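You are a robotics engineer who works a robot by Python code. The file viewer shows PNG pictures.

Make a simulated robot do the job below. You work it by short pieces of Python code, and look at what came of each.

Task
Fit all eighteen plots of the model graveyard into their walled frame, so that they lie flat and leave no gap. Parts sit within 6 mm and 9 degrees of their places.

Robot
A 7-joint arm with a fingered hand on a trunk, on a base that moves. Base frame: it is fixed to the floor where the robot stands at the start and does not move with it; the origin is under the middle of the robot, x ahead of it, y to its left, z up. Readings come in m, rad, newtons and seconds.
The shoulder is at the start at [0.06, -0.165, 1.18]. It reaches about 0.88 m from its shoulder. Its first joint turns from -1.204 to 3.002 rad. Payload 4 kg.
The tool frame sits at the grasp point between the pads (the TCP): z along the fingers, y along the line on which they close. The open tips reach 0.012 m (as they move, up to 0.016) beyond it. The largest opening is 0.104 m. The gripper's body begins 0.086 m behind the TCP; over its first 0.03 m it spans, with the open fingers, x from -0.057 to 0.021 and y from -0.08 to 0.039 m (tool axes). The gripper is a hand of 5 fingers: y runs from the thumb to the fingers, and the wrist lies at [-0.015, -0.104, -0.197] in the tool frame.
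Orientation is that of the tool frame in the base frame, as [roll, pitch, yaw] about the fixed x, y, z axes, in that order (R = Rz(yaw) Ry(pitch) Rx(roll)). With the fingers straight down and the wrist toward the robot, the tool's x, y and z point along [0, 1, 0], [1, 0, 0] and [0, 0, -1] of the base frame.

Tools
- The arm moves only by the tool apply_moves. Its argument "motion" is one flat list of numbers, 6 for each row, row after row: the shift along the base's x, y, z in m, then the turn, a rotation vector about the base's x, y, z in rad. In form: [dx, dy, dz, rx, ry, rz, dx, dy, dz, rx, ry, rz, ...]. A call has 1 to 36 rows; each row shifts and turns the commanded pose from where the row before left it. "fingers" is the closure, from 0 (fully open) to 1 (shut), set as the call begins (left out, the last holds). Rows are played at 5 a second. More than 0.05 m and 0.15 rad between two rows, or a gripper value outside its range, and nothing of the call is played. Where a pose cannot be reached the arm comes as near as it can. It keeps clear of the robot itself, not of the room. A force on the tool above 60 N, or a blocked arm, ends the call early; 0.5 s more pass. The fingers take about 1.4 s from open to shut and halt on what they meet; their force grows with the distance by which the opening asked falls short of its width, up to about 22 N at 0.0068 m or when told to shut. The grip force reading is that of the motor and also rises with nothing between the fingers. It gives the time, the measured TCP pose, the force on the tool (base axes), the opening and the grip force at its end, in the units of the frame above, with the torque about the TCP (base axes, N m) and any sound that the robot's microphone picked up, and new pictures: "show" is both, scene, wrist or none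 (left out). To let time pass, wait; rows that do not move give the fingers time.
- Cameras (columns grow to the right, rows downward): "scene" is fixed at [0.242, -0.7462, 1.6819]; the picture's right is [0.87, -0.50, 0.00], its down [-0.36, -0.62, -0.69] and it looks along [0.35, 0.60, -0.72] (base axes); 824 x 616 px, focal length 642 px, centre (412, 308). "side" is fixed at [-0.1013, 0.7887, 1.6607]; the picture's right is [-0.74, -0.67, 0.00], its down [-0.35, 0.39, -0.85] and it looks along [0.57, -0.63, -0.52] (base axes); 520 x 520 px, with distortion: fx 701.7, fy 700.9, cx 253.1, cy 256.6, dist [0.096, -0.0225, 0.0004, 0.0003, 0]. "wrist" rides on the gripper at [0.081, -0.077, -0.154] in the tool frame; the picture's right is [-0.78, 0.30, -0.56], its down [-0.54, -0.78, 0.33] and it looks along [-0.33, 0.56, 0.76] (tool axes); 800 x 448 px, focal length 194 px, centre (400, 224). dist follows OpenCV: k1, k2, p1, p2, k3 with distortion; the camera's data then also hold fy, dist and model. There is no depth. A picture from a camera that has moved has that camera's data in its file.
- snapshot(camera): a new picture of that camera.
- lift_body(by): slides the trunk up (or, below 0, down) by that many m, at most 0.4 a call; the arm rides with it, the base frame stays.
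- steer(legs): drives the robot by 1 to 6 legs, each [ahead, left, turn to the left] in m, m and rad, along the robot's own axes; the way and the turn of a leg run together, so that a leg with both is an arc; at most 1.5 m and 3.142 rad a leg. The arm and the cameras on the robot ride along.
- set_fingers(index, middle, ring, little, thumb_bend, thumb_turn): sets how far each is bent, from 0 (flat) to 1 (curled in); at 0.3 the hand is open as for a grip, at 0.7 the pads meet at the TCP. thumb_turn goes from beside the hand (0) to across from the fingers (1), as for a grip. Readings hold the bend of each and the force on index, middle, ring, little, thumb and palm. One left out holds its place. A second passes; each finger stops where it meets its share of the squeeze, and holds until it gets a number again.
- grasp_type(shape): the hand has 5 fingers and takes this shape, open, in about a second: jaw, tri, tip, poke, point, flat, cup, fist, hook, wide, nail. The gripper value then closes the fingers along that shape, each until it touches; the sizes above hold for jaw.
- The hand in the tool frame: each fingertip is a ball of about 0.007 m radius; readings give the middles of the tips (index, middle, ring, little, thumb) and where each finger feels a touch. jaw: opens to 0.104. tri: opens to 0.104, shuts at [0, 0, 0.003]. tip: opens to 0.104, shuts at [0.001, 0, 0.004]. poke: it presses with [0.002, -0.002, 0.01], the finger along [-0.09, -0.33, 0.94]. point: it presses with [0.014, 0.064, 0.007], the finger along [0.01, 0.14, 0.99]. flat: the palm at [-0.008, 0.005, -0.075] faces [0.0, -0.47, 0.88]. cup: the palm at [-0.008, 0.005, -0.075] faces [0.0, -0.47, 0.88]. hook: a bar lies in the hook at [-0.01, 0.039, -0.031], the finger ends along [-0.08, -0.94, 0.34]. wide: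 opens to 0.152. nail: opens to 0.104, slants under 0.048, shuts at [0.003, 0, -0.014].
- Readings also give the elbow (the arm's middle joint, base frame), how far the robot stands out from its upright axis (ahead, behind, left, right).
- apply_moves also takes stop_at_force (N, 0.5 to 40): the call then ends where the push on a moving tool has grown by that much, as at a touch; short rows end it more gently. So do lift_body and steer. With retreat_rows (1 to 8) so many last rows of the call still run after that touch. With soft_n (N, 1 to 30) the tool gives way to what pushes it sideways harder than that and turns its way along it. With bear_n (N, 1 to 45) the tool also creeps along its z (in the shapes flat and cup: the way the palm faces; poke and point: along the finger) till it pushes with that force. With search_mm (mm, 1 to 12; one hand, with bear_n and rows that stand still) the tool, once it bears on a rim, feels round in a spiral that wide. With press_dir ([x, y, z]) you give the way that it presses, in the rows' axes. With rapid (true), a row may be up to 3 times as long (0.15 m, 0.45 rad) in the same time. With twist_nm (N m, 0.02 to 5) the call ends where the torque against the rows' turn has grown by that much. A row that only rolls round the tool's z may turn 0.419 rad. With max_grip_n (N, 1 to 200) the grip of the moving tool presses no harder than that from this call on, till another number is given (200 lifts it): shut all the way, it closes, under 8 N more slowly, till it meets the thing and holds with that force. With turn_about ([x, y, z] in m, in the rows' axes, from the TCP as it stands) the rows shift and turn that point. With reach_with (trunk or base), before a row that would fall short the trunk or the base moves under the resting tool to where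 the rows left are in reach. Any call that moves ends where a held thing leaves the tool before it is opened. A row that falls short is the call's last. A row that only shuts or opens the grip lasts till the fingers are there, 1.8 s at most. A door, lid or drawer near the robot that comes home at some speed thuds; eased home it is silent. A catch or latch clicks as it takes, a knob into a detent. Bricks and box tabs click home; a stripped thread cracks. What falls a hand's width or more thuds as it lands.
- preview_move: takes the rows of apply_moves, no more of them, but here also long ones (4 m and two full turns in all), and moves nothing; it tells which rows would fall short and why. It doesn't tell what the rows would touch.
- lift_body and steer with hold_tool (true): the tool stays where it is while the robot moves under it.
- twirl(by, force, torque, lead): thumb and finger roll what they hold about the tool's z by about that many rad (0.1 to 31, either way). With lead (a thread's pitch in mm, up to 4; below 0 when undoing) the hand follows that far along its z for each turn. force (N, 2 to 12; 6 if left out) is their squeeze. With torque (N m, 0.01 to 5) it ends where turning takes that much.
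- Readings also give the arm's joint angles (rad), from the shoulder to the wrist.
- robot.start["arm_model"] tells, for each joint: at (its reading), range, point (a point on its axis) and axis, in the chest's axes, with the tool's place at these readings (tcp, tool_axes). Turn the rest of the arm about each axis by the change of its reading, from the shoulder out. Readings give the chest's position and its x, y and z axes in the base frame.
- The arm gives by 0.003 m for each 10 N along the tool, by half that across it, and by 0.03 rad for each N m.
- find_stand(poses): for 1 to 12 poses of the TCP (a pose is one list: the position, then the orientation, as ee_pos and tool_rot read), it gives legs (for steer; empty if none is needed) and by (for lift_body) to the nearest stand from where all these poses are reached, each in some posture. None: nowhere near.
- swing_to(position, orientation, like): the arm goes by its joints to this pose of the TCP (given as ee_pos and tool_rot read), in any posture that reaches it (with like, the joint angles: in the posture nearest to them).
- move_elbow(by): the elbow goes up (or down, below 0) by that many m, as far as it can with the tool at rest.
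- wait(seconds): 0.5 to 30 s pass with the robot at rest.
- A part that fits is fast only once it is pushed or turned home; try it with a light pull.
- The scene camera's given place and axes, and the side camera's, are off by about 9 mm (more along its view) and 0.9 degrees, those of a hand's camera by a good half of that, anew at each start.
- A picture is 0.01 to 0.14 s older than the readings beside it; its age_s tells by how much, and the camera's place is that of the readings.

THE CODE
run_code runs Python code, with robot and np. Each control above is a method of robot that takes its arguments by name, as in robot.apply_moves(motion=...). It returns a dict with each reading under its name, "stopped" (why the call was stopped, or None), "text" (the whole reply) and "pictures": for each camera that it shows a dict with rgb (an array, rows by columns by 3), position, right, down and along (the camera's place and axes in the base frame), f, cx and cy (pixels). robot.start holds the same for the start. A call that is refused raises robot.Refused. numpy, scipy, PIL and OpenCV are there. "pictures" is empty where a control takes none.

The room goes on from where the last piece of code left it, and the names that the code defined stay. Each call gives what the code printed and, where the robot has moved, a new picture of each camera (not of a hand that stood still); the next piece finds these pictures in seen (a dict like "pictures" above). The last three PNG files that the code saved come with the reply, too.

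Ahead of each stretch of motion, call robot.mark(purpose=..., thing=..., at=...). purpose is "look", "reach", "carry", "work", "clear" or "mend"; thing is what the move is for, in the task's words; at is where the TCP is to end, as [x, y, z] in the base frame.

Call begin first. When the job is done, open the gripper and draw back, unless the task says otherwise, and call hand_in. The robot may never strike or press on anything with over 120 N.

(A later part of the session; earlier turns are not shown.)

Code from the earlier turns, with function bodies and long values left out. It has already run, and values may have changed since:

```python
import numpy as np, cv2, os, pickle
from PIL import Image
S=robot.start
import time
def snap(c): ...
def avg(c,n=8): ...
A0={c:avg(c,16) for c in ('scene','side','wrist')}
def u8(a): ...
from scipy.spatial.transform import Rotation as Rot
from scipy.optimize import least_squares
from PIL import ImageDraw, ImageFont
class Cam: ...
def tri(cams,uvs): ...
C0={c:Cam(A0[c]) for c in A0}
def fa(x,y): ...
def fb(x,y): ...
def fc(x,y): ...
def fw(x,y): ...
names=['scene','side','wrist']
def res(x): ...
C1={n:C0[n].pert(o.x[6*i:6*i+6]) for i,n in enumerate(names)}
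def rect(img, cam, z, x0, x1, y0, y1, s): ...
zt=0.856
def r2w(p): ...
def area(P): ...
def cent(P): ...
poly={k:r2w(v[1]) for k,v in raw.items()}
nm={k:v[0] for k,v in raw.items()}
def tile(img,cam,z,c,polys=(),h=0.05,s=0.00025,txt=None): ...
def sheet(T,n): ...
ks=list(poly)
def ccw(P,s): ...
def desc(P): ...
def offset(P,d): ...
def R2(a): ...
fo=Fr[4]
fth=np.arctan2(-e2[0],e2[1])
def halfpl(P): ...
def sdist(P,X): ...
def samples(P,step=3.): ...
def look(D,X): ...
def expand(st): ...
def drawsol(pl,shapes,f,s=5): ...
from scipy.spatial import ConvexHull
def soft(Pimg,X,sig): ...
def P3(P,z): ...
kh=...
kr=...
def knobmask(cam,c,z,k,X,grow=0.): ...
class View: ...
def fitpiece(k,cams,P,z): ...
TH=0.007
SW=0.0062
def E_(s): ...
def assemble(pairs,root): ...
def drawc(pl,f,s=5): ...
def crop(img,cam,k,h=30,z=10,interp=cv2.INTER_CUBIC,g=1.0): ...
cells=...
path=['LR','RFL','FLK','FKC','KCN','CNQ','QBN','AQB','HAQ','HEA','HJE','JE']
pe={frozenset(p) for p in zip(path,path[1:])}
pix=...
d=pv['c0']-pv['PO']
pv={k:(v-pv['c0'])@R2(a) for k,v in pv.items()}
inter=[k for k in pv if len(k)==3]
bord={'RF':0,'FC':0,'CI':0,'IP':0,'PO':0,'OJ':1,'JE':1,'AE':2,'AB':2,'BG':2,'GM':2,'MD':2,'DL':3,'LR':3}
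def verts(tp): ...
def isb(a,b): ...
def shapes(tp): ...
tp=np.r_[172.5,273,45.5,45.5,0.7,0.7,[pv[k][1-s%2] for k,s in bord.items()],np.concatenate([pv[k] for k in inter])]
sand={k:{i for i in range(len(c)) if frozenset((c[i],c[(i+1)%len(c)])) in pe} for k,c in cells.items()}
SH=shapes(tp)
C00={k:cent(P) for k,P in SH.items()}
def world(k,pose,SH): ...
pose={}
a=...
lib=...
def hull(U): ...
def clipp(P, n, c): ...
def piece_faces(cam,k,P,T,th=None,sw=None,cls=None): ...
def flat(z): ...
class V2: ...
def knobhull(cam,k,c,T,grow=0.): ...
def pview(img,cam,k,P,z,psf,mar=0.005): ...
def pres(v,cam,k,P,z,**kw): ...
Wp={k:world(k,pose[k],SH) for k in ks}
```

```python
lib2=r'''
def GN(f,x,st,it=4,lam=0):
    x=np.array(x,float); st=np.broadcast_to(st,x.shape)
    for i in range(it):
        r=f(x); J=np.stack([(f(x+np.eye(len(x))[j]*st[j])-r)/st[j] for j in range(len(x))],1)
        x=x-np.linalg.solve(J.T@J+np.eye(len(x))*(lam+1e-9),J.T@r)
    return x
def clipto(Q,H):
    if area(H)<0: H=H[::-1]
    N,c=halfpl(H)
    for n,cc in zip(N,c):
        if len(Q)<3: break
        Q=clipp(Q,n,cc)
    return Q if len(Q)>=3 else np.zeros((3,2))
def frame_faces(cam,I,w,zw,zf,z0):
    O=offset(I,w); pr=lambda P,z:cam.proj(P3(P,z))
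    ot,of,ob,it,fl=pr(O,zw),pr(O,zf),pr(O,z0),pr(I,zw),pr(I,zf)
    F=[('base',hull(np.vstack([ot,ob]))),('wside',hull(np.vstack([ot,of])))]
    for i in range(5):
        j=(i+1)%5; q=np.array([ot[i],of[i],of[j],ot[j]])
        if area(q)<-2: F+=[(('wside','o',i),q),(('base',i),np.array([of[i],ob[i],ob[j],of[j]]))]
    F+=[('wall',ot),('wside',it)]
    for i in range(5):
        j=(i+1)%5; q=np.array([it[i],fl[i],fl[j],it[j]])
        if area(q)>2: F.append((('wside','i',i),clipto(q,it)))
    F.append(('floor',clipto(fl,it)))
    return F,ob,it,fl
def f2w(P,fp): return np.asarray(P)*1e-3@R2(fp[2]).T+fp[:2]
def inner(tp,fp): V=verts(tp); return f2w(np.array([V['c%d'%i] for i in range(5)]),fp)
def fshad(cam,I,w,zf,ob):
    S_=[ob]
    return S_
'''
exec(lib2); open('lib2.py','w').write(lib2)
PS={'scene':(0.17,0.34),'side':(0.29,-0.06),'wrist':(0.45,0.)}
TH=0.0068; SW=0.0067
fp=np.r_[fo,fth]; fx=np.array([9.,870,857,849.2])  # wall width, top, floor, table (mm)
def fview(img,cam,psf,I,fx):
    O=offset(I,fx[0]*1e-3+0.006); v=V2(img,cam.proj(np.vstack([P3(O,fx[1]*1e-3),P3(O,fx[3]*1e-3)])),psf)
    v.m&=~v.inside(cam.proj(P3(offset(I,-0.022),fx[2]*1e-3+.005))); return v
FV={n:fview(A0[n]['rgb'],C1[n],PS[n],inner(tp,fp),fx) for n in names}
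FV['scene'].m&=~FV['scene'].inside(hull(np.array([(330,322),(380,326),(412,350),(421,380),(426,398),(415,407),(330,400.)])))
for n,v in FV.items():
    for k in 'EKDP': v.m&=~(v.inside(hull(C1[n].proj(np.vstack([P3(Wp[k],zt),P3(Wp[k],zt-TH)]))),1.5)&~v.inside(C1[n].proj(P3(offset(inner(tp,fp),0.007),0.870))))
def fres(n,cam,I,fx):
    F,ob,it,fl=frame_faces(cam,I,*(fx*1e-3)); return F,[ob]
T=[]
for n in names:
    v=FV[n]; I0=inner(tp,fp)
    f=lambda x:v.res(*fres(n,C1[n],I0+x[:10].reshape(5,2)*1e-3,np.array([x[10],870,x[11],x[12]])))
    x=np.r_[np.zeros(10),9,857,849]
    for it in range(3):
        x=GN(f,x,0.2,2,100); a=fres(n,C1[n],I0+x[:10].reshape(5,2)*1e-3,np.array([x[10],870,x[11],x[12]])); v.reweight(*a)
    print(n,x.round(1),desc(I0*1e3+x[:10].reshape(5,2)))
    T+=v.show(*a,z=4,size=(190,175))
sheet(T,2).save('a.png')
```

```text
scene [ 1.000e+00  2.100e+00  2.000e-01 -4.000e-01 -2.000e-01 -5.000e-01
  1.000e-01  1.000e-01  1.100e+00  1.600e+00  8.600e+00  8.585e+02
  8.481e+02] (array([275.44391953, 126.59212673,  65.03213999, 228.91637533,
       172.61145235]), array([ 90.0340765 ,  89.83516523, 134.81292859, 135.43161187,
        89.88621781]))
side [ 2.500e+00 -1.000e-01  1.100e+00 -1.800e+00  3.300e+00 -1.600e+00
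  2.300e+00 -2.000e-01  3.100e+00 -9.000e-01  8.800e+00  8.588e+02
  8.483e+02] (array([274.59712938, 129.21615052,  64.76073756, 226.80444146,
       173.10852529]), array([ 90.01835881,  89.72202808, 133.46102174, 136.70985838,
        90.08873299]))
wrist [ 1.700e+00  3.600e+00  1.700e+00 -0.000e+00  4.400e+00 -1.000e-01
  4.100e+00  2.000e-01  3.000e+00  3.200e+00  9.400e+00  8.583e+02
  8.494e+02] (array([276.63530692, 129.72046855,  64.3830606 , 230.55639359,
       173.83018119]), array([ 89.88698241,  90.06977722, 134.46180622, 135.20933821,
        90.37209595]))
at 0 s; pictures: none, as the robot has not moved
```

```python
lib3=r'''
def factor(v,f,npar,keyf,st,sc=2.0):
    """linearise view residual f(x) and express it in the picture's key points keyf(x)."""
    x=np.zeros(npar); r=f(x); J=np.stack([(f(np.eye(npar)[j]*st)-f(-np.eye(npar)[j]*st))/(2*st) for j in range(npar)],1)
    K0=keyf(x).ravel(); Kj=np.stack([(keyf(np.eye(npar)[j]*1e-3).ravel()-K0)/1e-3 for j in range(npar)],1)
    s=r.std()*sc; Jk=J@np.linalg.pinv(Kj)/s; H=Jk.T@Jk; g=Jk.T@r/s
    w,U=np.linalg.eigh(H); keep=w>1e-3; w=w[keep]; U=U[:,keep]
    mu=-(U.T@g)/w; w2=1/(1/w+0.05**2)
    return dict(K0=K0,U=U*np.sqrt(w2),mu=mu*np.sqrt(w2),rms=r.std())
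def fr_(fa_,K): return (K.ravel()-fa_['K0'])@fa_['U']-fa_['mu']
'''
exec(lib3); open('lib3.py','w').write(lib3)
np.set_printoptions(suppress=True,linewidth=200)
fx=np.array([8.8,870,858.6,849.2])
cp={'scene':np.array([0.0027,0.0066,0.0001,-0.0117,-0.0013,-0.0006]),'side':np.array([0.0024,0.0039,0.0009,0.0107,0.0054,-0.0001]),'wrist':np.array([-0.0015,-0.0032,-0.0003,-0.0081,0.0031,0.0029])}
HW=0.0210 # wall top over table
z0=0.849
def pack(): return np.r_[tp,np.concatenate([pose[k]*[1e3,1e3,50] for k in ks]),fp*[1e3,1e3,100],z0*1e3,HW*1e3,np.concatenate([cp[n]*1e3 for n in names])]
def unpack(x):
    i=60; po={k:x[i+3*j:i+3*j+3]/[1e3,1e3,50] for j,k in enumerate(ks)}; i+=54
    return x[:60],po,x[i:i+3]/[1e3,1e3,100],x[i+3]*1e-3,x[i+4]*1e-3,{n:x[i+5+6*j:i+11+6*j]*1e-3 for j,n in enumerate(names)}
wk='OPJC'
for rnd in range(3):
    t0=time.time(); SH=shapes(tp); CC={n:C0[n].pert(cp[n]) for n in names}; FA={}; PV={}
    I0=inner(tp,fp); zt=z0+TH; fx=np.array([8.8,(z0+HW)*1e3,(z0+HW)*1e3-11.4,z0*1e3])
    for n in names:
        cam=CC[n]; fh=hull(cam.proj(np.vstack([P3(offset(I0,0.0088),z0+HW),P3(offset(I0,0.0088),z0)])))
        for k in (ks if n!='wrist' else 'PCD'):
            P=world(k,pose[k],SH); v=pview(A0[n]['rgb'],cam,k,P,zt,PS[n]); v.m&=~v.inside(fh,1.0)
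            for q in ks:
                if q!=k and np.linalg.norm(pose[q][:2]-pose[k][:2])<0.13:
                    v.m&=~v.inside(knobhull(cam,q,pose[q][:2],flat(zt)),0.5)
            if rnd: v.reweight(*pres(v,cam,k,P,zt))
            FA[n,k]=factor(v,lambda x:v.res(*pres(v,cam,k,P+x.reshape(-1,2)*1e-3,zt)),P.size,lambda x:cam.proj(P3(P+x.reshape(-1,2)*1e-3,zt)),0.15); PV[n,k]=v
        v=FV[n]; v.reweight(*fres(n,cam,I0,fx))
        FA[n,'fr']=factor(v,lambda x:v.res(*fres(n,cam,I0+x.reshape(-1,2)*1e-3,fx)),10,lambda x:cam.proj(P3(I0+x.reshape(-1,2)*1e-3,z0+HW)),0.15)
    x0=pack()
    def R(x,det=False):
        tp_,po,fp_,z0_,hw,cp_=unpack(x); S_=shapes(tp_); cs={n:C0[n].pert(cp_[n]) for n in names}; r={}
        for (n,k),f in FA.items():
            r[n,k]=fr_(f,cs[n].proj(P3(inner(tp_,fp_),z0_+hw) if k=='fr' else P3(world(k,po[k],S_),z0_+TH)))
        if det: return r
        pr=[cp_[n]/(np.r_[[.0055]*3,[.009]*3]*s) for n,s in zip(names,(1,1,.55))]
        return np.concatenate(list(r.values())+pr+[(x[:60]-x0[:60])/2.,[(tp_[4]-tp_[5])/0.3]])
    o=least_squares(R,x0,loss='soft_l1',f_scale=2,max_nfev=8)
    tp,pose,fp,z0,HW,cp=unpack(o.x); print(rnd,o.cost,len(o.fun),tp[:6].round(2),fp,z0,HW,time.time()-t0)
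print({n:v.round(4) for n,v in cp.items()})
print({n+k:round(float(np.sqrt(np.mean(r**2))),1) for (n,k),r in R(o.x,True).items()})
SH=shapes(tp); CC={n:C0[n].pert(cp[n]) for n in names}; zt=z0+TH
for f,kk in zip('ab',(ks[:9],ks[9:])):
    sheet([tile(A0[n]['rgb'],CC[n],zt,pose[k][:2],[world(k,pose[k],SH)],h=0.046,s=0.00028,txt=k) for k in kk for n in('scene','side')],6).save(f+'.png')
V=verts(tp); Ff=np.array([V['c%d'%i] for i in range(5)])
drawsol({k:(0,C00[k]) for k in ks},{k:SH[k]-C00[k] for k in ks},'c.png')
```

```text
0 316.993718771499 510 [172.33 273.6   45.87  46.03   0.72   0.64] [ 0.56927222 -0.0088645   0.07932936] 0.8494652529926342 0.021184882622853552 16.378807306289673
1 221.33981204290916 511 [172.31 274.06  45.89  46.33   0.75   0.6 ] [ 0.56953619 -0.00853107  0.07796868] 0.8497224836774931 0.021488128545662254 15.16491985321045
2 180.09965336059634 510 [172.41 274.28  45.8   46.31   0.72   0.55] [ 0.56948175 -0.00822887  0.07737064] 0.8496642336027309 0.021813483410782798 17.351725101470947
{'scene': array([ 0.0002,  0.0087,  0.0026, -0.0145, -0.0028, -0.0021]), 'side': array([ 0.0016,  0.0044, -0.0005,  0.0091,  0.0052,  0.0001]), 'wrist': array([ 0.0001, -0.0049, -0.002 , -0.0048,  0.0046,  0.0033])}
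{'sceneA': 0.9, 'sceneB': 0.5, 'sceneC': 1.1, 'sceneD': 0.9, 'sceneE': 0.7, 'sceneF': 0.4, 'sceneG': 0.9, 'sceneH': 0.7, 'sceneI': 0.6, 'sceneJ': 1.2, 'sceneK': 0.7, 'sceneL': 1.1, 'sceneM': 1.2, 'sceneN': 1.3, 'sceneO': 0.8, 'sceneP': 1.1, 'sceneQ': 0.7, 'sceneR': 0.7, 'scenefr': 0.9, 'sideA': 0.9, 'sideB': 0.6, 'sideC': 1.2, 'sideD': 1.6, 'sideE': 1.0, 'sideF': 1.0, 'sideG': 1.4, 'sideH': 0.7, 'sideI': 0.5, 'sideJ': 0.9, 'sideK': 1.3, 'sideL': 1.0, 'sideM': 1.2, 'sideN': 0.7, 'sideO': 1.1, 'sideP': 0.7, 'sideQ': 0.6, 'sideR': 0.8, 'sidefr': 1.0, 'wristP': 1.3, 'wristC': 1.1, 'wristD': 0.9, 'wristfr': 1.2}
at 0 s; pictures: a.png, b.png, c.png
```

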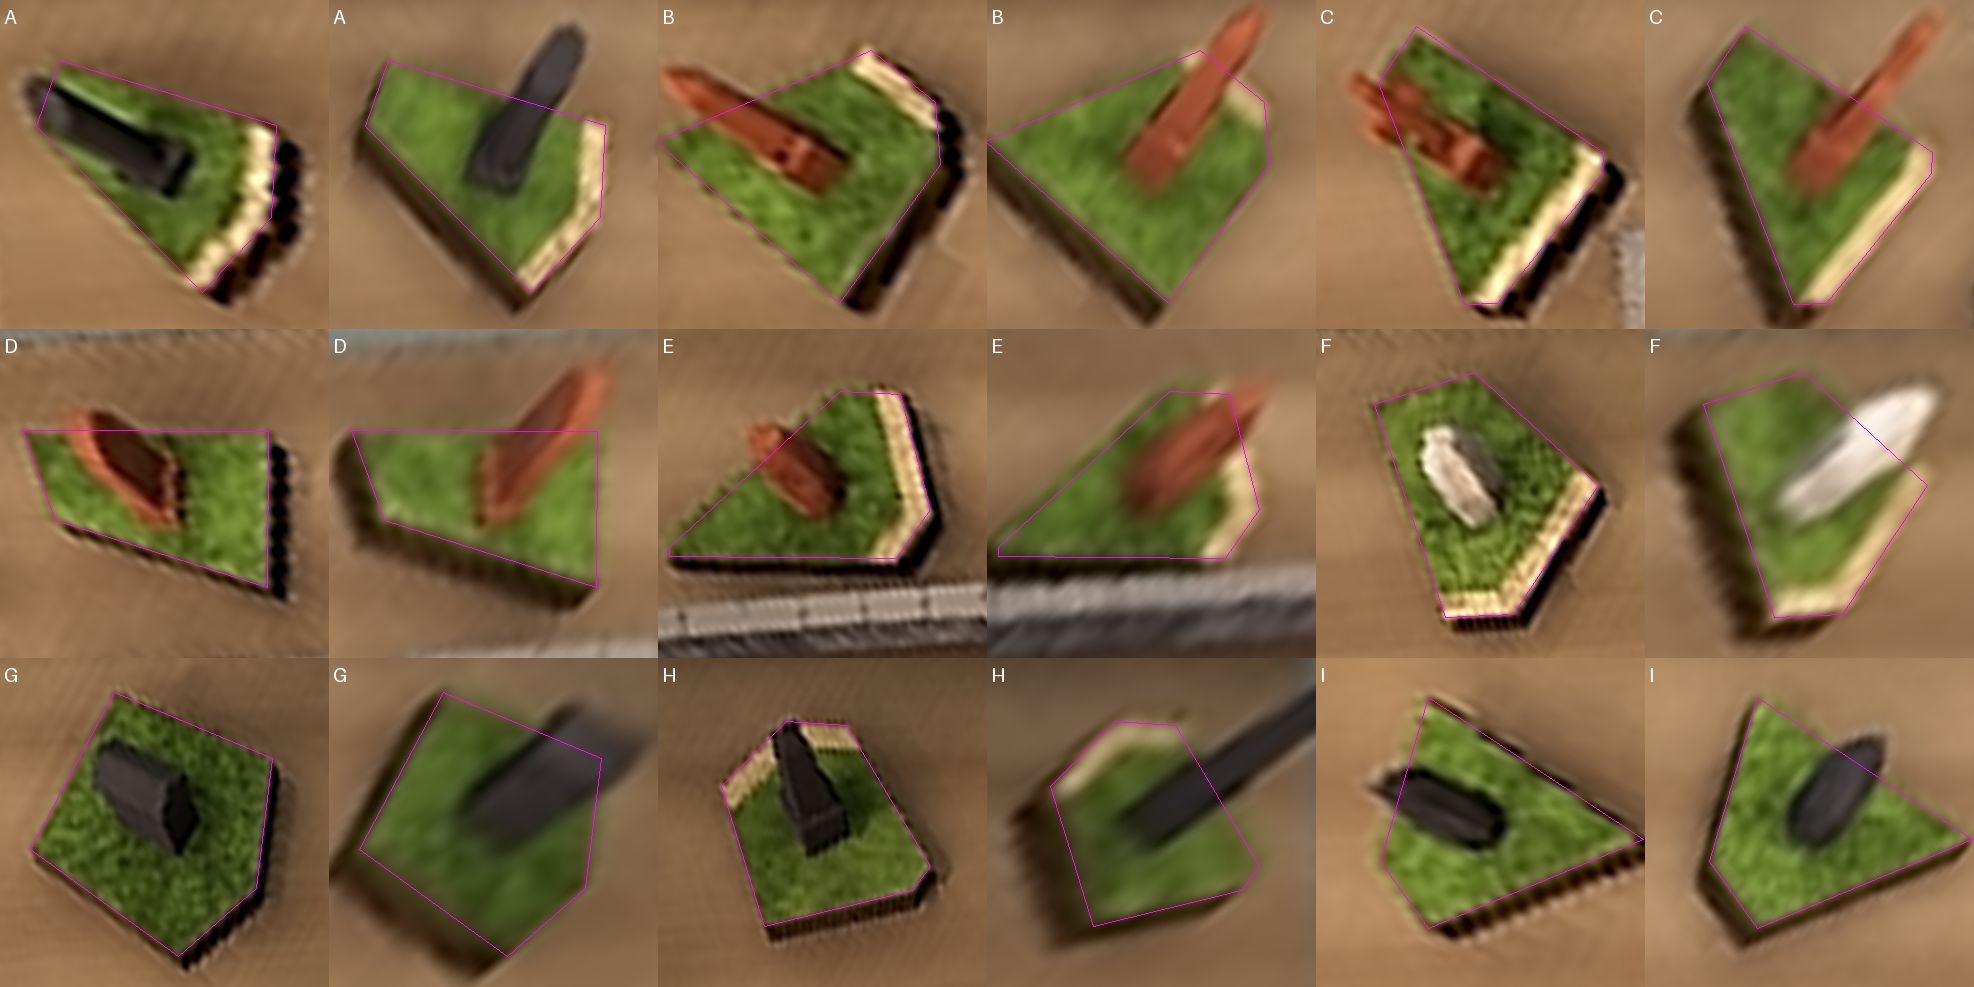

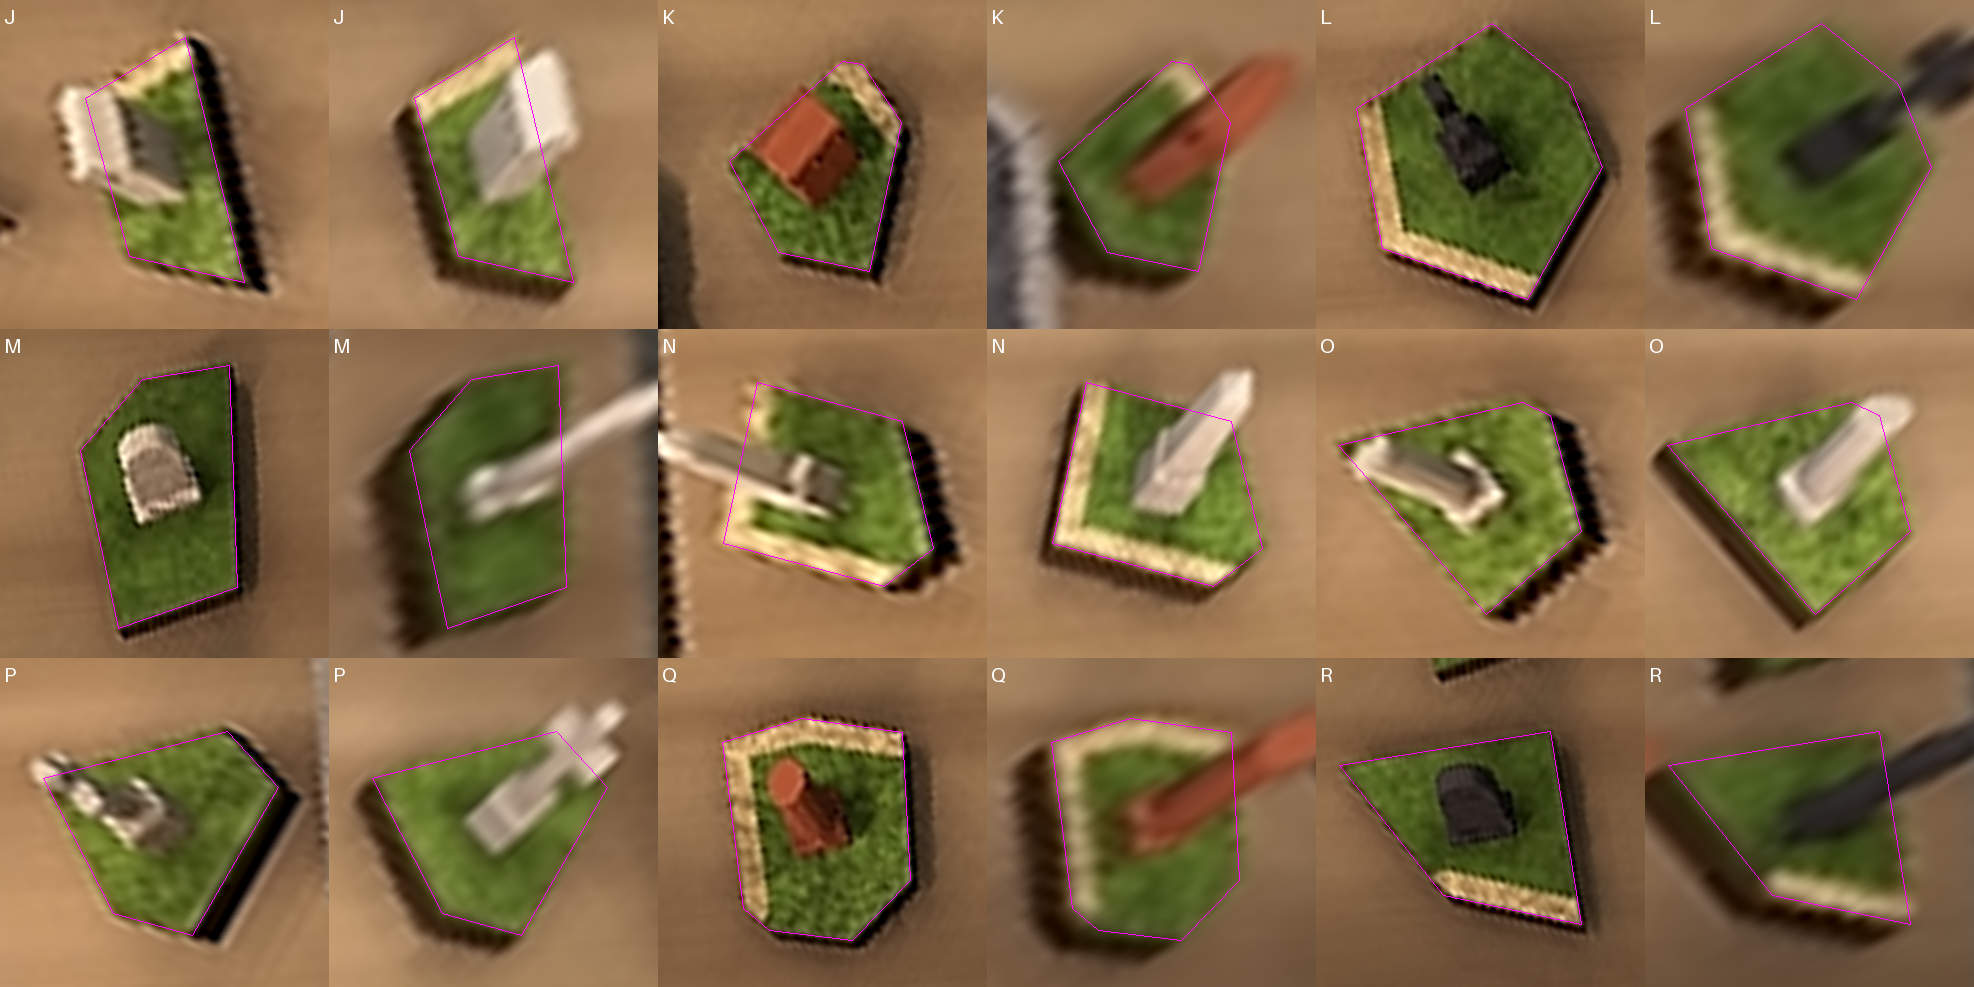

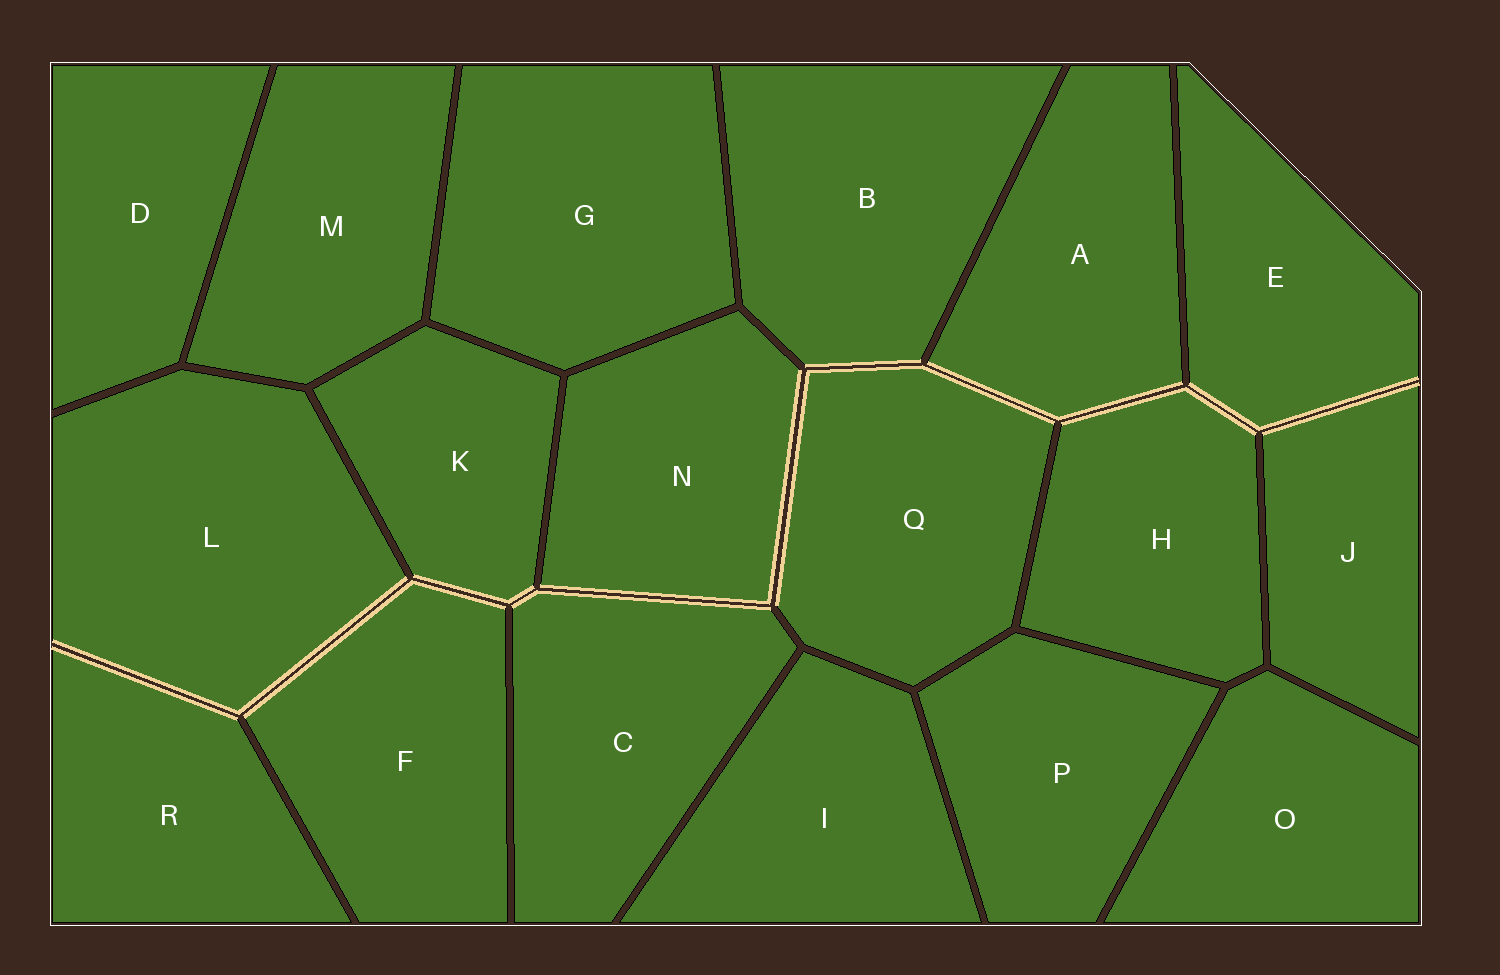

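```python
def save(): pickle.dump(dict(tp=tp,pose=pose,fp=fp,z0=z0,HW=HW,cp=cp,C00=C00),open('state.pkl','wb'))
save()
typ={k:nm[k].split()[1] for k in ks}
def kcrop(n,k,z=12):
    uv=CC[n].proj(np.r_[pose[k][:2],zt+0.014]); u,v=np.round(uv).astype(int); h=17 if n=='scene' else 15
    t=255*(np.clip(A0[n]['rgb'][v-h:v+h,u-h:u+h],0,255)/255)**0.6
    t=Image.fromarray(u8(cv2.resize(t,(320,320),interpolation=cv2.INTER_CUBIC))); ImageDraw.Draw(t).text((4,4),k,fill=(255,255,255),font=ImageFont.load_default(24)); return np.array(t)
order=sorted(ks,key=lambda k:typ[k])
sheet([kcrop(n,k) for k in order[:9] for n in('scene','side')],6).save('a.png')
sheet([kcrop(n,k) for k in order[9:] for n in('scene','side')],6).save('b.png')
```

```text
at 0 s; pictures: a.png, b.png
```

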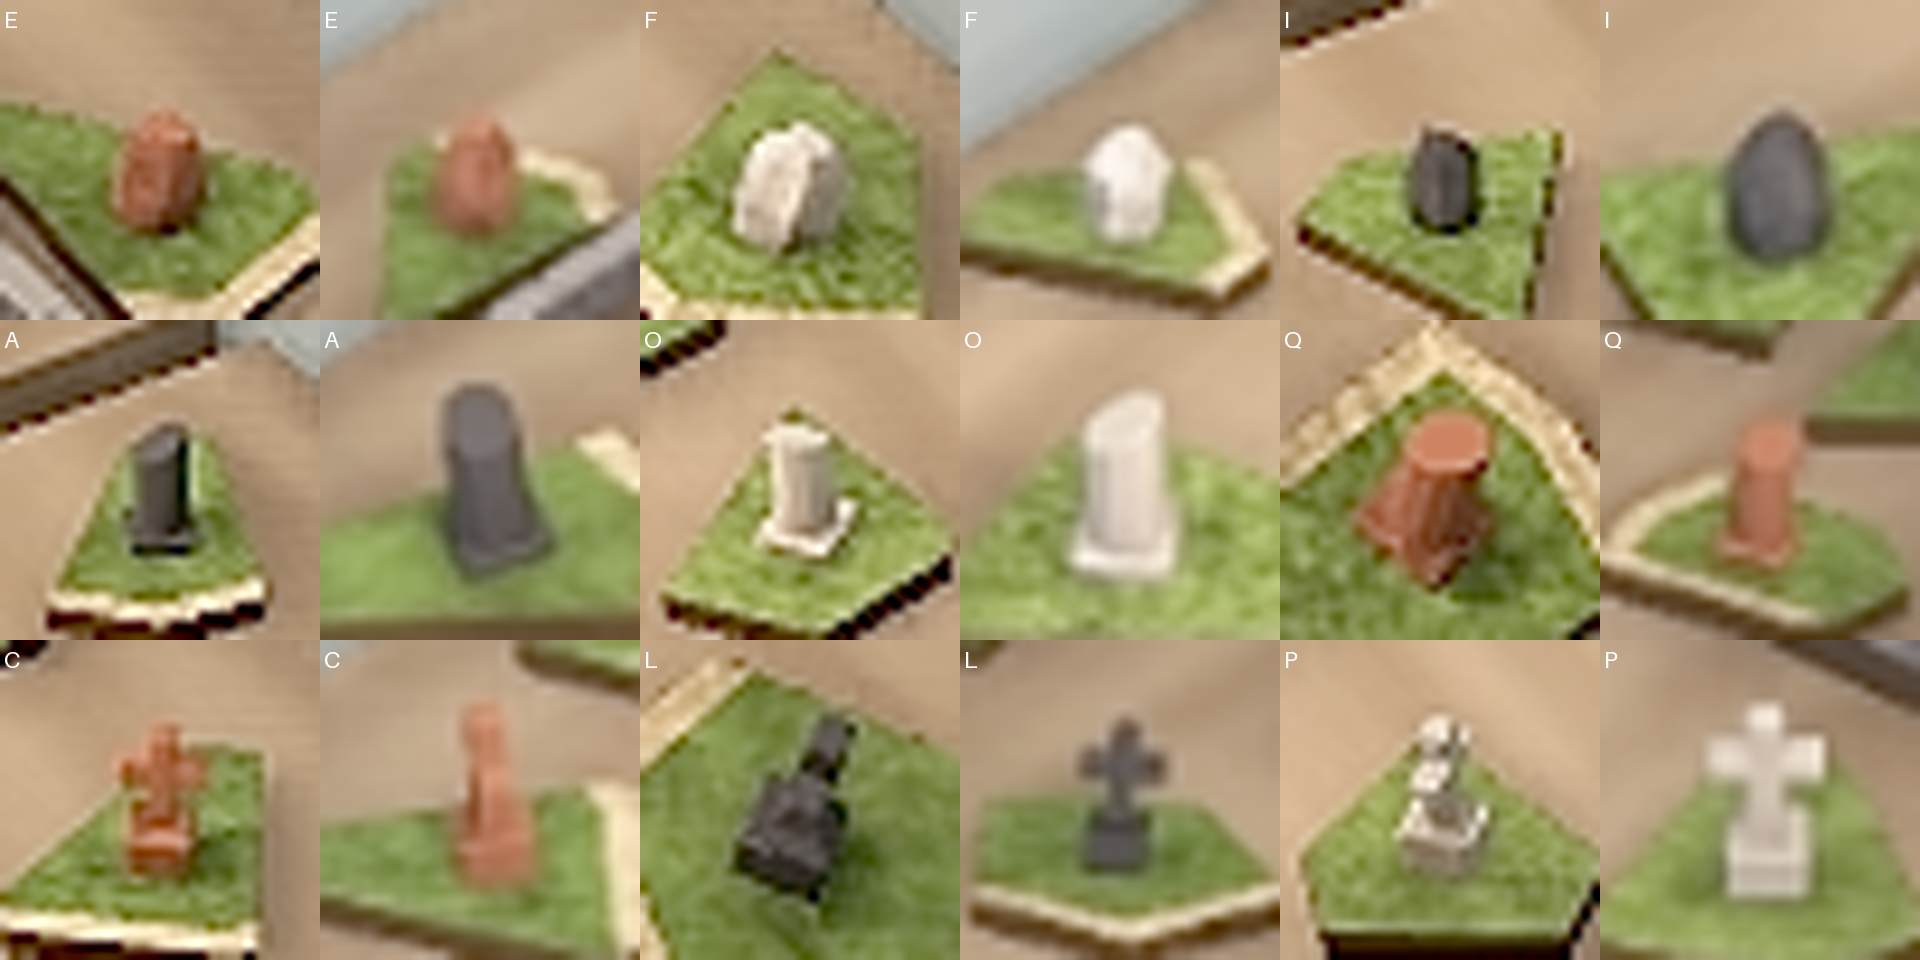

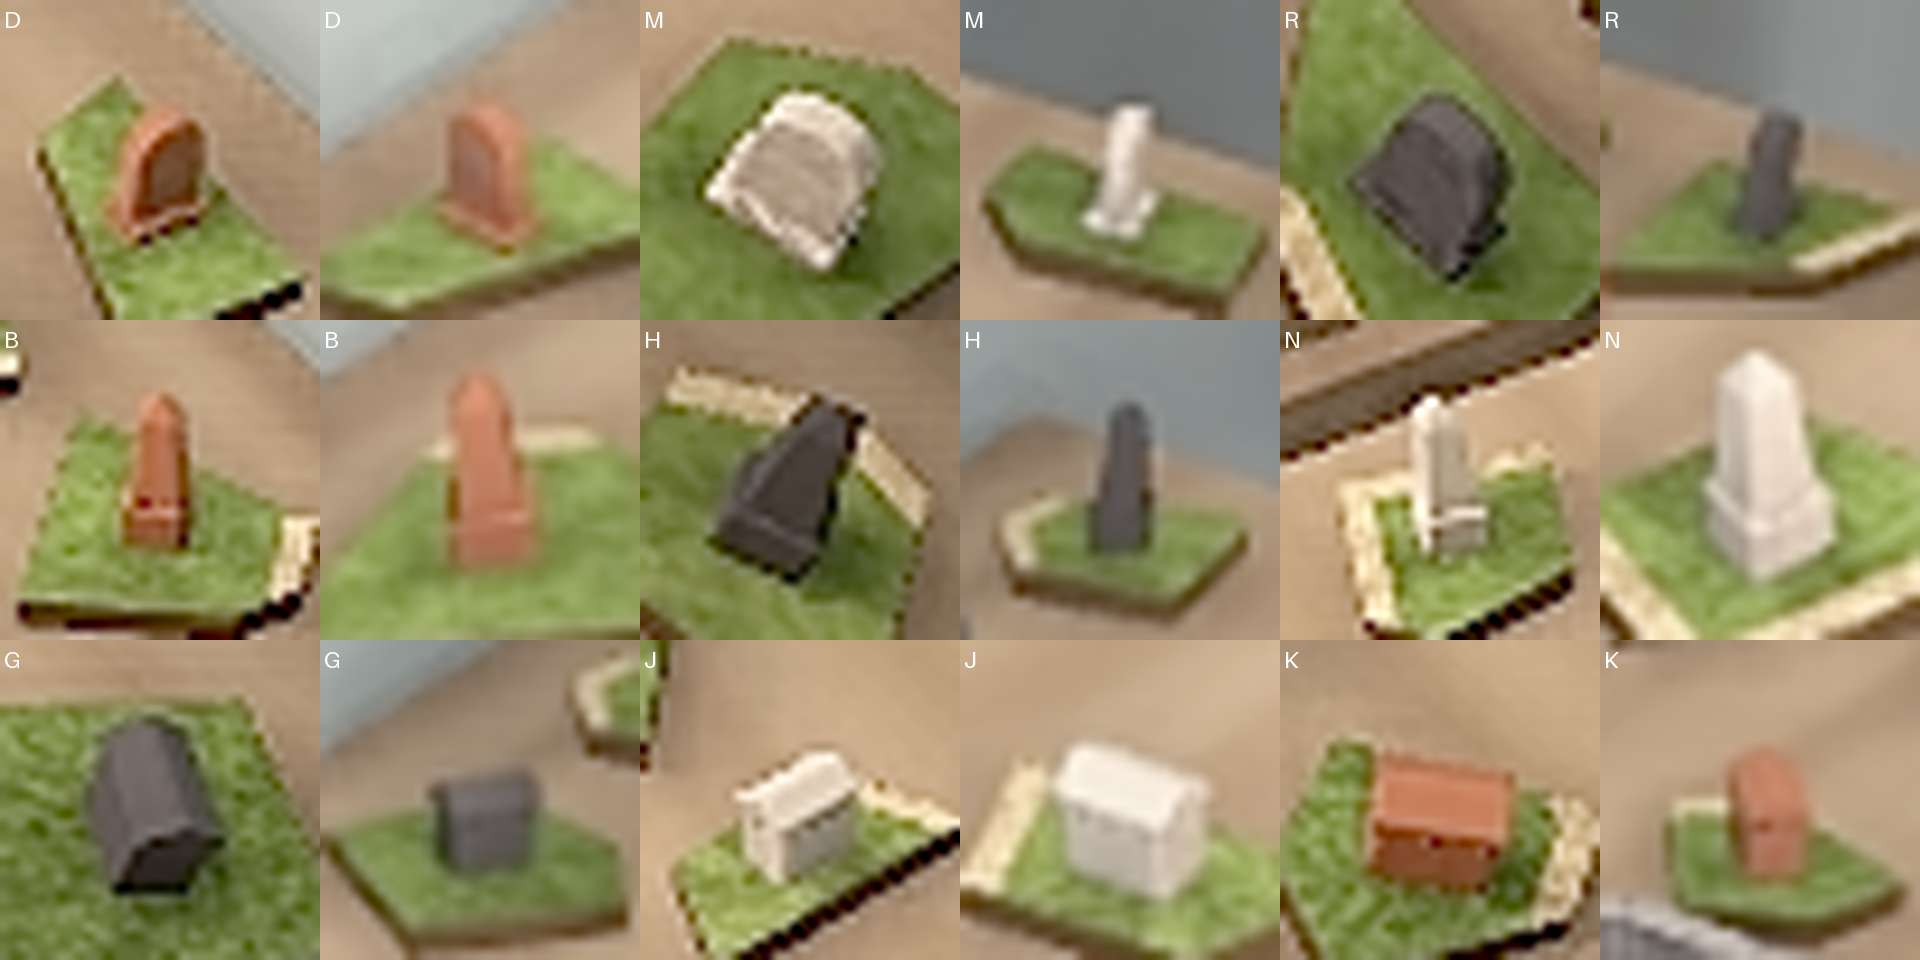

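```python
lib4=r'''
def box(a,b,z1,z2,a2=None,b2=None):
    a2=a if a2 is None else a2; b2=b if b2 is None else b2
    q=np.array([(1,1),(-1,1),(-1,-1),(1,-1)])/2
    return np.vstack([np.c_[q*[a,b],[z1]*4],np.c_[q*[a2,b2],[z2]*4]])
def ring(a,b,z,n=8):
    t=(np.arange(n)+.5)*2*np.pi/n; return np.c_[a/2*np.cos(t),b/2*np.sin(t),np.full(n,z)]
def kparts(t,d):
    if t=='column': return [box(d[0],d[0],0,d[1]),np.vstack([ring(d[2],d[2],d[1]),ring(d[2],d[2],d[3])])]
    if t=='obelisk': return [box(d[0],d[0],0,d[1]),np.vstack([box(d[2],d[2],d[1],d[4],d[3],d[3]),[[0,0,d[5]]]])]
    if t=='cross': return [box(d[0],d[0],0,d[1]),box(d[2],d[3],d[1],d[5]-d[2]/2),box(d[4],d[3],d[5]-d[2]/2,d[5]+d[2]/2),box(d[2],d[3],d[5]+d[2]/2,d[6])]
    if t=='headstone':
        th=np.linspace(0,np.pi,6); pr=[(d[3]/2,d[2]),(-d[3]/2,d[2])]+[(d[3]/2*np.cos(x),d[5]-d[3]/2+d[3]/2*np.sin(x)) for x in th]
        return [box(d[0],d[1],0,d[2]),np.array([(x,s*d[4]/2,z) for x,z in pr for s in(1,-1)])]
    if t=='tomb': return [box(d[0],d[1],0,d[2]),np.vstack([box(d[3],d[4],d[2],d[2]+1),[[d[3]/2,0,d[5]],[-d[3]/2,0,d[5]]]])]
    if t=='boulder': return [np.vstack([ring(d[0]*d[4],d[1]*d[4],0),ring(d[0],d[1],d[2]),ring(d[0]*d[5],d[1]*d[5],d[2]+(d[3]-d[2])*.6),ring(d[0]*.3,d[1]*.3,d[3])])]
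KF={}
def kfaces(t,d):
    if t not in KF:
        out=[]
        for Pp in kparts(t,d):
            h=ConvexHull(Pp); fs=[]
            for e in np.unique(h.equations.round(5),axis=0):
                idx=np.where(np.abs(Pp@e[:3]+e[3])<2e-3)[0]
                if e[2]<-0.9 or len(idx)<3: continue
                c=Pp[idx].mean(0); u=Pp[idx[0]]-c; w=np.cross(e[:3],u); fs.append((idx[np.argsort(np.arctan2((Pp[idx]-c)@w,(Pp[idx]-c)@u))],e[:3]))
            out.append(fs)
        KF[t]=out
    return KF[t]
def knob_faces(cam,t,d,T3,cls='kn',tint=True):
    F=[]
    for Pp,fs in zip(kparts(t,d),kfaces(t,d)):
        uv=cam.proj(T3(Pp)); F.append((cls,hull(uv)))
        if tint:
            for idx,nn in fs:
                q=uv[idx]
                if area(q)<-0.3: F.append(((cls,)+tuple(np.round(nn*1.3).astype(int))+(len(F) if t!='boulder' else len(F),),q))
    return F
'''
exec(lib4); open('lib4.py','w').write(lib4)
KD={'column':[15,4,11.5,29],'obelisk':[14,9,12,7.5,33,38],'cross':[14,10,6,6,19,28,37],'headstone':[21,11,3.5,17,7,27],'tomb':[21,13,16,23,14.5,22],'boulder':[19,15,8,22,.85,.8]}
KD={t:np.array(d,float) for t,d in KD.items()}
for t in KD: kfaces(t,KD[t])
def kT(p,z): return lambda Q:np.c_[Q[:,:2]*1e-3@R2(p[2]).T+p[:2],z+Q[:,2]*1e-3]
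KV={}
for k in ks:
    for n in('scene','side'):
        KV[n,k]=V2(A0[n]['rgb'],knobhull(CC[n],k,pose[k][:2],flat(zt),0.004),PS[n],ss=3)
def kres(k,x,d,tint=False,show=False):
    r=[]
    for n in('scene','side'):
        v=KV[n,k]; F,b=piece_faces(CC[n],k,world(k,pose[k],SH),flat(zt)); F=[f for f in F if not isinstance(f[0],tuple)]
        K=knob_faces(CC[n],typ[k],d,kT(np.r_[pose[k][:2]+x[:2]*1e-3,x[2]/10],zt),tint=tint)
        K=[(c if not isinstance(c,tuple) else c[:4],q) for c,q in K]
        # tints as own classes (painter order), shared by face direction
        K=[(c if not isinstance(c,tuple) else 'k%d%d%d'%c[1:],q) for c,q in K]
        v.cls=None
        if show: r+=v.show(F+K,z=6,size=(40,40))
        else: r.append(v.res(F+K))
    return r if show else np.concatenate(r)
KP={}
t0=time.time()
for k in ks:
    d=KD[typ[k]]; per=np.pi/2 if typ[k] in('column','obelisk') else np.pi
    cs_=[(np.sum(kres(k,np.array([0,0,a*10]),d,True)**2),a) for a in np.arange(0,per,0.13)]
    a=min(cs_)[1]; o=least_squares(lambda x:kres(k,x-50,d,True),np.array([0,0,a*10])+50,diff_step=0.003,max_nfev=8); KP[k]=o.x-50
print(time.time()-t0)
for t in KD:
    kk=[k for k in ks if typ[k]==t]
    if t=='boulder': continue
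    for it in range(2):
        KD[t]=GN(lambda d:np.concatenate([kres(k,KP[k],d,True) for k in kk]),KD[t],0.25,2,3000)
        for k in kk: KP[k]=GN(lambda x:kres(k,x,KD[t],True),KP[k],0.2,2,2000)
    print(t,KD[t].round(1))
KDk={k:KD[typ[k]].copy() for k in ks}
for k in 'EFI':
    x=GN(lambda x:kres(k,x[:3],x[3:]*[1,1,1,1,.1,.1],True),np.r_[KP[k],KD['boulder']*[1,1,1,1,10,10]],0.25,6,3000); KP[k]=x[:3]; KDk[k]=x[3:]*[1,1,1,1,.1,.1]; print(k,KDk[k].round(2))
for k in order: print(k,typ[k],KP[k][:2].round(1),'long axis deg',np.degrees(KP[k][2]/10).round(0),'in frame',(np.degrees(KP[k][2]/10-pose[k][2])%180).round(0),'turn',np.degrees(fp[2]-pose[k][2]).round(0), 'off', ((KP[k][:2]@R2(pose[k][2]))+C00[k]-cent(SH[k])).round(1))
sheet([t for k in order for t in kres(k,KP[k],KDk[k],True,True)],8).save('a.png')
```

```text
21.68664002418518
column [15.2  4.3 12.3 27.8]
obelisk [13.3 10.3 12.1  7.6 32.4 39.2]
cross [14.1 10.   6.5  6.2 19.  27.1 36.3]
headstone [18.7 10.7  3.2 17.5  6.4 26.8]
tomb [20.  12.7 16.1 22.7 14.8 21.5]
E [19.24 16.08  7.69 20.61  0.89  0.95]
F [16.85 17.29  6.34 21.94  0.92  0.89]
I [17.12 16.31  8.24 22.66  1.    0.97]
E boulder [0.7 0.2] long axis deg 117.0 in frame 30.0 turn -83.0 off [ 0.9 -0. ]
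F boulder [-0.2  1.3] long axis deg 124.0 in frame 106.0 turn 166.0 off [-0.1 -1.5]
I boulder [-0.5 -0.5] long axis deg 94.0 in frame 127.0 turn -142.0 off [ 0.6 -0.4]
A column [-0.6 -0.4] long axis deg 77.0 in frame 6.0 turn -66.0 off [0.2 0.6]
O column [-0.1  0.2] long axis deg 40.0 in frame 89.0 turn 53.0 off [ 0.3 -0.1]
Q column [-0.4  0.6] long axis deg 10.0 in frame 176.0 turn -10.0 off [ 0.2 -0.5]
C cross [-0.1  0.1] long axis deg 54.0 in frame 179.0 turn 129.0 off [-1.  -0.5]
L cross [-0.   0.1] long axis deg 32.0 in frame 90.0 turn 63.0 off [-0.  -0.5]
P cross [ 0.2 -0.2] long axis deg 47.0 in frame 94.0 turn -128.0 off [-0.6 -1. ]
D headstone [-0.1 -0.1] long axis deg 1.0 in frame 92.0 turn 95.0 off [ 0.1 -0.5]
M headstone [-0.3 -0.1] long axis deg 110.0 in frame 91.0 turn 165.0 off [-0.1 -0.4]
R headstone [-0.2 -0.2] long axis deg 103.0 in frame 94.0 turn 175.0 off [ 0.4 -0. ]
B obelisk [-0.3  0.5] long axis deg 47.0 in frame 88.0 turn -134.0 off [0.4 0. ]
H obelisk [-1.2  0.5] long axis deg 29.0 in frame 0.0 turn -24.0 off [-0.5 -0.4]
N obelisk [ 0.9 -1. ] long axis deg -6.0 in frame 92.0 turn 102.0 off [-0.5 -0.3]
G tomb [0.2 1.1] long axis deg 61.0 in frame 179.0 turn -57.0 off [ 0.2 -0.2]
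J tomb [-0.9  0. ] long axis deg 13.0 in frame 179.0 turn -9.0 off [-0.   0.2]
K tomb [-1.7 -0.6] long axis deg 138.0 in frame 179.0 turn -135.0 off [ 0.2 -0. ]
at 0 s; pictures: none, as the robot has not moved
```

```python
AM=S['arm_model']; q0=np.array(AM['at']); RNG=np.array(AM['range']); AP=np.array(AM['point']); AX=np.array(AM['axis']); AX/=np.linalg.norm(AX,axis=1)[:,None]
TA=np.array(AM['tool_axes']).T; U_,_,V_=np.linalg.svd(TA); TA=U_@V_; TCP0=np.array(AM['tcp'])
def rotm(a,t):
    K=np.array([[0,-a[2],a[1]],[a[2],0,-a[0]],[-a[1],a[0],0]]); return np.eye(3)+np.sin(t)*K+(1-np.cos(t))*K@K
def fk(q):
    Rm=np.eye(3); t=np.zeros(3); pts=[];axs=[]
    for i in range(7):
        pts.append(Rm@AP[i]+t); axs.append(Rm@AX[i]); Ri=rotm(AX[i],q[i]-q0[i]); t=t+Rm@(AP[i]-Ri@AP[i]); Rm=Rm@Ri
    return Rm@TCP0+t,Rm@TA,np.array(pts),np.array(axs)
def Rpsi(deg): return Rot.from_euler('z',deg,degrees=True).as_matrix()@np.array([[0,1,0],[1,0,0],[0,0,-1.]])
def rows_to(p0,psi0,p1,psi1,n=1): return list(np.tile(np.r_[(np.array(p1)-p0)/n,0,0,np.radians(psi1-psi0)/n],n))
pc=np.array(S['ee_pos']); sh=np.array([0.24,0,0.12])
for ps in(0,90,-90,180):
    r=robot.preview_move(motion=rows_to(pc,0,np.array([0.66,-0.14,0.93])-sh,0)+[0,0,0,0,0,np.radians(ps)]); print(ps,r['text'],r.keys())
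tgt={k:f2w(cent(SH[k]),fp) for k in ks}
print({k:v.round(3).tolist() for k,v in tgt.items()})
print(robot.find_stand(poses=[[0.774,0.274,0.88,np.pi,0,np.pi/2+0.5],[0.837,-0.528,0.88,np.pi,0,np.pi/2+0.5]])['text'])
```

```text
0 every row is in reach
fingertips at the last pose, as now bent (base frame): [[0.477, -0.133, 0.808], [0.478, -0.15, 0.807], [0.478, -0.167, 0.811], [0.476, -0.182, 0.83], [0.36, -0.139, 0.809]] dict_keys(['stopped', 'text', 'every row is in reach', 'fingertips at the last pose, as now bent (base frame)', 'pictures'])
90 every row is in reach
fingertips at the last pose, as now bent (base frame): [[0.413, -0.081, 0.808], [0.43, -0.08, 0.807], [0.447, -0.08, 0.811], [0.462, -0.082, 0.83], [0.419, -0.198, 0.809]] dict_keys(['stopped', 'text', 'every row is in reach', 'fingertips at the last pose, as now bent (base frame)', 'pictures'])
-90 every row is in reach
fingertips at the last pose, as now bent (base frame): [[0.425, -0.197, 0.808], [0.408, -0.198, 0.807], [0.391, -0.198, 0.811], [0.376, -0.196, 0.83], [0.419, -0.08, 0.809]] dict_keys(['stopped', 'text', 'every row is in reach', 'fingertips at the last pose, as now bent (base frame)', 'pictures'])
180 every row is in reach
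fingertips at the last pose, as now bent (base frame): [[0.361, -0.145, 0.808], [0.36, -0.128, 0.807], [0.36, -0.111, 0.811], [0.362, -0.096, 0.83], [0.478, -0.139, 0.809]] dict_keys(['stopped', 'text', 'every row is in reach', 'fingertips at the last pose, as now bent (base frame)', 'pictures'])
{'A': [0.719, -0.203], 'B': [0.728, -0.16], 'C': [0.616, -0.119], 'D': [0.713, -0.015], 'E': [0.717, -0.243], 'F': [0.608, -0.076], 'G': [0.721, -0.103], 'H': [0.664, -0.222], 'I': [0.603, -0.16], 'J': [0.663, -0.261], 'K': [0.669, -0.081], 'L': [0.65, -0.034], 'M': [0.714, -0.053], 'N': [0.67, -0.126], 'O': [0.61, -0.253], 'P': [0.616, -0.207], 'Q': [0.664, -0.173], 'R': [0.594, -0.03]}
legs: [[0.375, -0.075, 0.0]]
by: 0.0
at 0 s; pictures: scene, wrist, side
```

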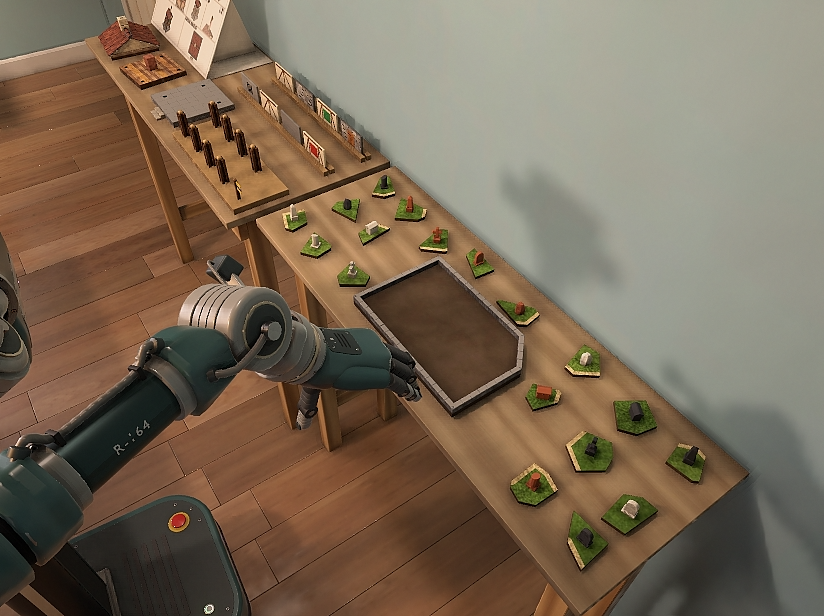

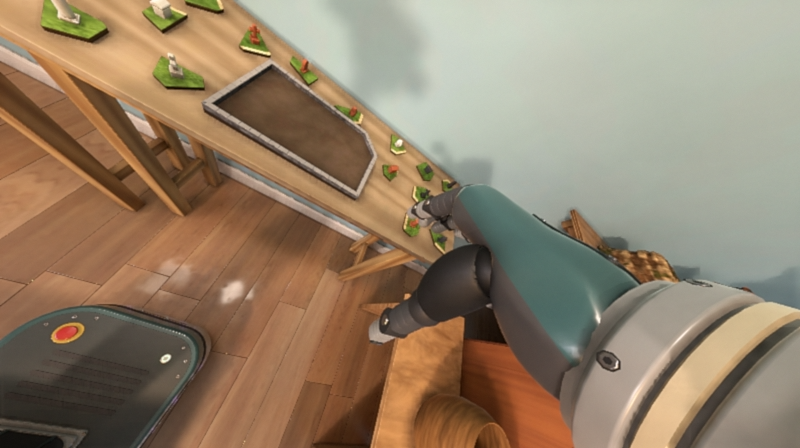

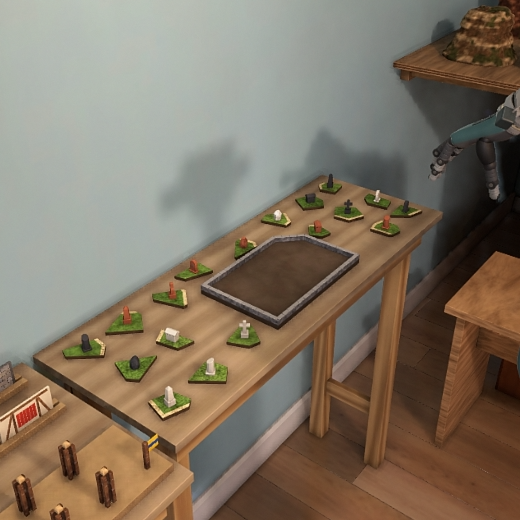

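```python
CC={n:C0[n].pert(cp[n]) for n in names}
tb=[CC['scene'].onz(p,z0) for p in (fa(678,30),fb(1348,765),np.array([256,219.]),np.array([580,615.]))]; print(np.round(tb,3))
wn=np.array([np.cos(0.0745),np.sin(0.0745)]); print('edge d',[round(t[:2]@wn,3) for t in tb])
for nme,c,uv in (('skirt bottom side','side',(250,517)),('skirt2','side',(440,368)),('leg FR side','side',(374,466)),('leg BR side','side',(319,437)),('wrist leg FL','wrist',(185,214)),('wrist leg BL','wrist',(215,185)),('wrist leg FR','wrist',(341,279)),('wrist skirt','wrist',(280,203)),('wrist skirt','wrist',(340,232)),('stool leg','side',(440,445)),('stool leg w','wrist',(362,305))):
    p=CC[c].onz(np.array(uv,float),0.); print(nme,p.round(3),round(p[:2]@wn,3))
for uv in((394,63),(455,33)):
    d=CC['side'].ray(np.array(uv,float)); o=CC['side'].pos
    for dw in(0.87,0.7):
        t=(dw-o[:2]@wn)/(d[:2]@wn); print('shelf',uv,dw,(o+t*d).round(3))
print(tri([CC['side'],CC['wrist']],[np.array([394,63.]),np.array([573,210.])]))
print(tri([CC['side'],CC['wrist']],[np.array([497,252.]),np.array([463,318.])]))
Image.fromarray(u8(A0['side']['rgb'])).resize((1560,1560),Image.LANCZOS).save('a.png')
```

```text
[[ 0.836  0.341  0.85 ]
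 [ 0.906 -0.586  0.85 ]
 [ 0.495  0.314  0.85 ]
 [ 0.564 -0.614  0.85 ]]
edge d [np.float64(0.859), np.float64(0.859), np.float64(0.517), np.float64(0.517)]
skirt bottom side [ 0.769 -0.147  0.   ] 0.756
skirt2 [ 0.69  -1.051  0.   ] 0.61
leg FR side [ 0.615 -0.528  0.   ] 0.574
leg BR side [ 0.806 -0.508  0.   ] 0.766
wrist leg FL [0.56  0.242 0.   ] 0.577
wrist leg BL [0.749 0.257 0.   ] 0.766
wrist leg FR [ 0.615 -0.557  0.   ] 0.572
wrist skirt [ 0.843 -0.023  0.   ] 0.839
wrist skirt [ 0.88  -0.408  0.   ] 0.847
stool leg [ 0.513 -0.734 -0.   ] 0.457
stool leg w [ 0.533 -0.752  0.   ] 0.475
shelf (394, 63) 0.87 [ 0.943 -0.949  1.053]
shelf (394, 63) 0.7 [ 0.749 -0.624  1.166]
shelf (455, 33) 0.87 [ 0.973 -1.347  1.05 ]
shelf (455, 33) 0.7 [ 0.773 -0.947  1.164]
(array([ 0.93290419, -0.93309359,  1.05992318]), [array([ 0.3, -0.4]), array([-0.5, -0.1])])
(array([ 0.5916352 , -1.07747143,  0.50927236]), [array([-0.6, -0. ]), array([0.1, 0.4])])
at 0 s; pictures: a.png
```

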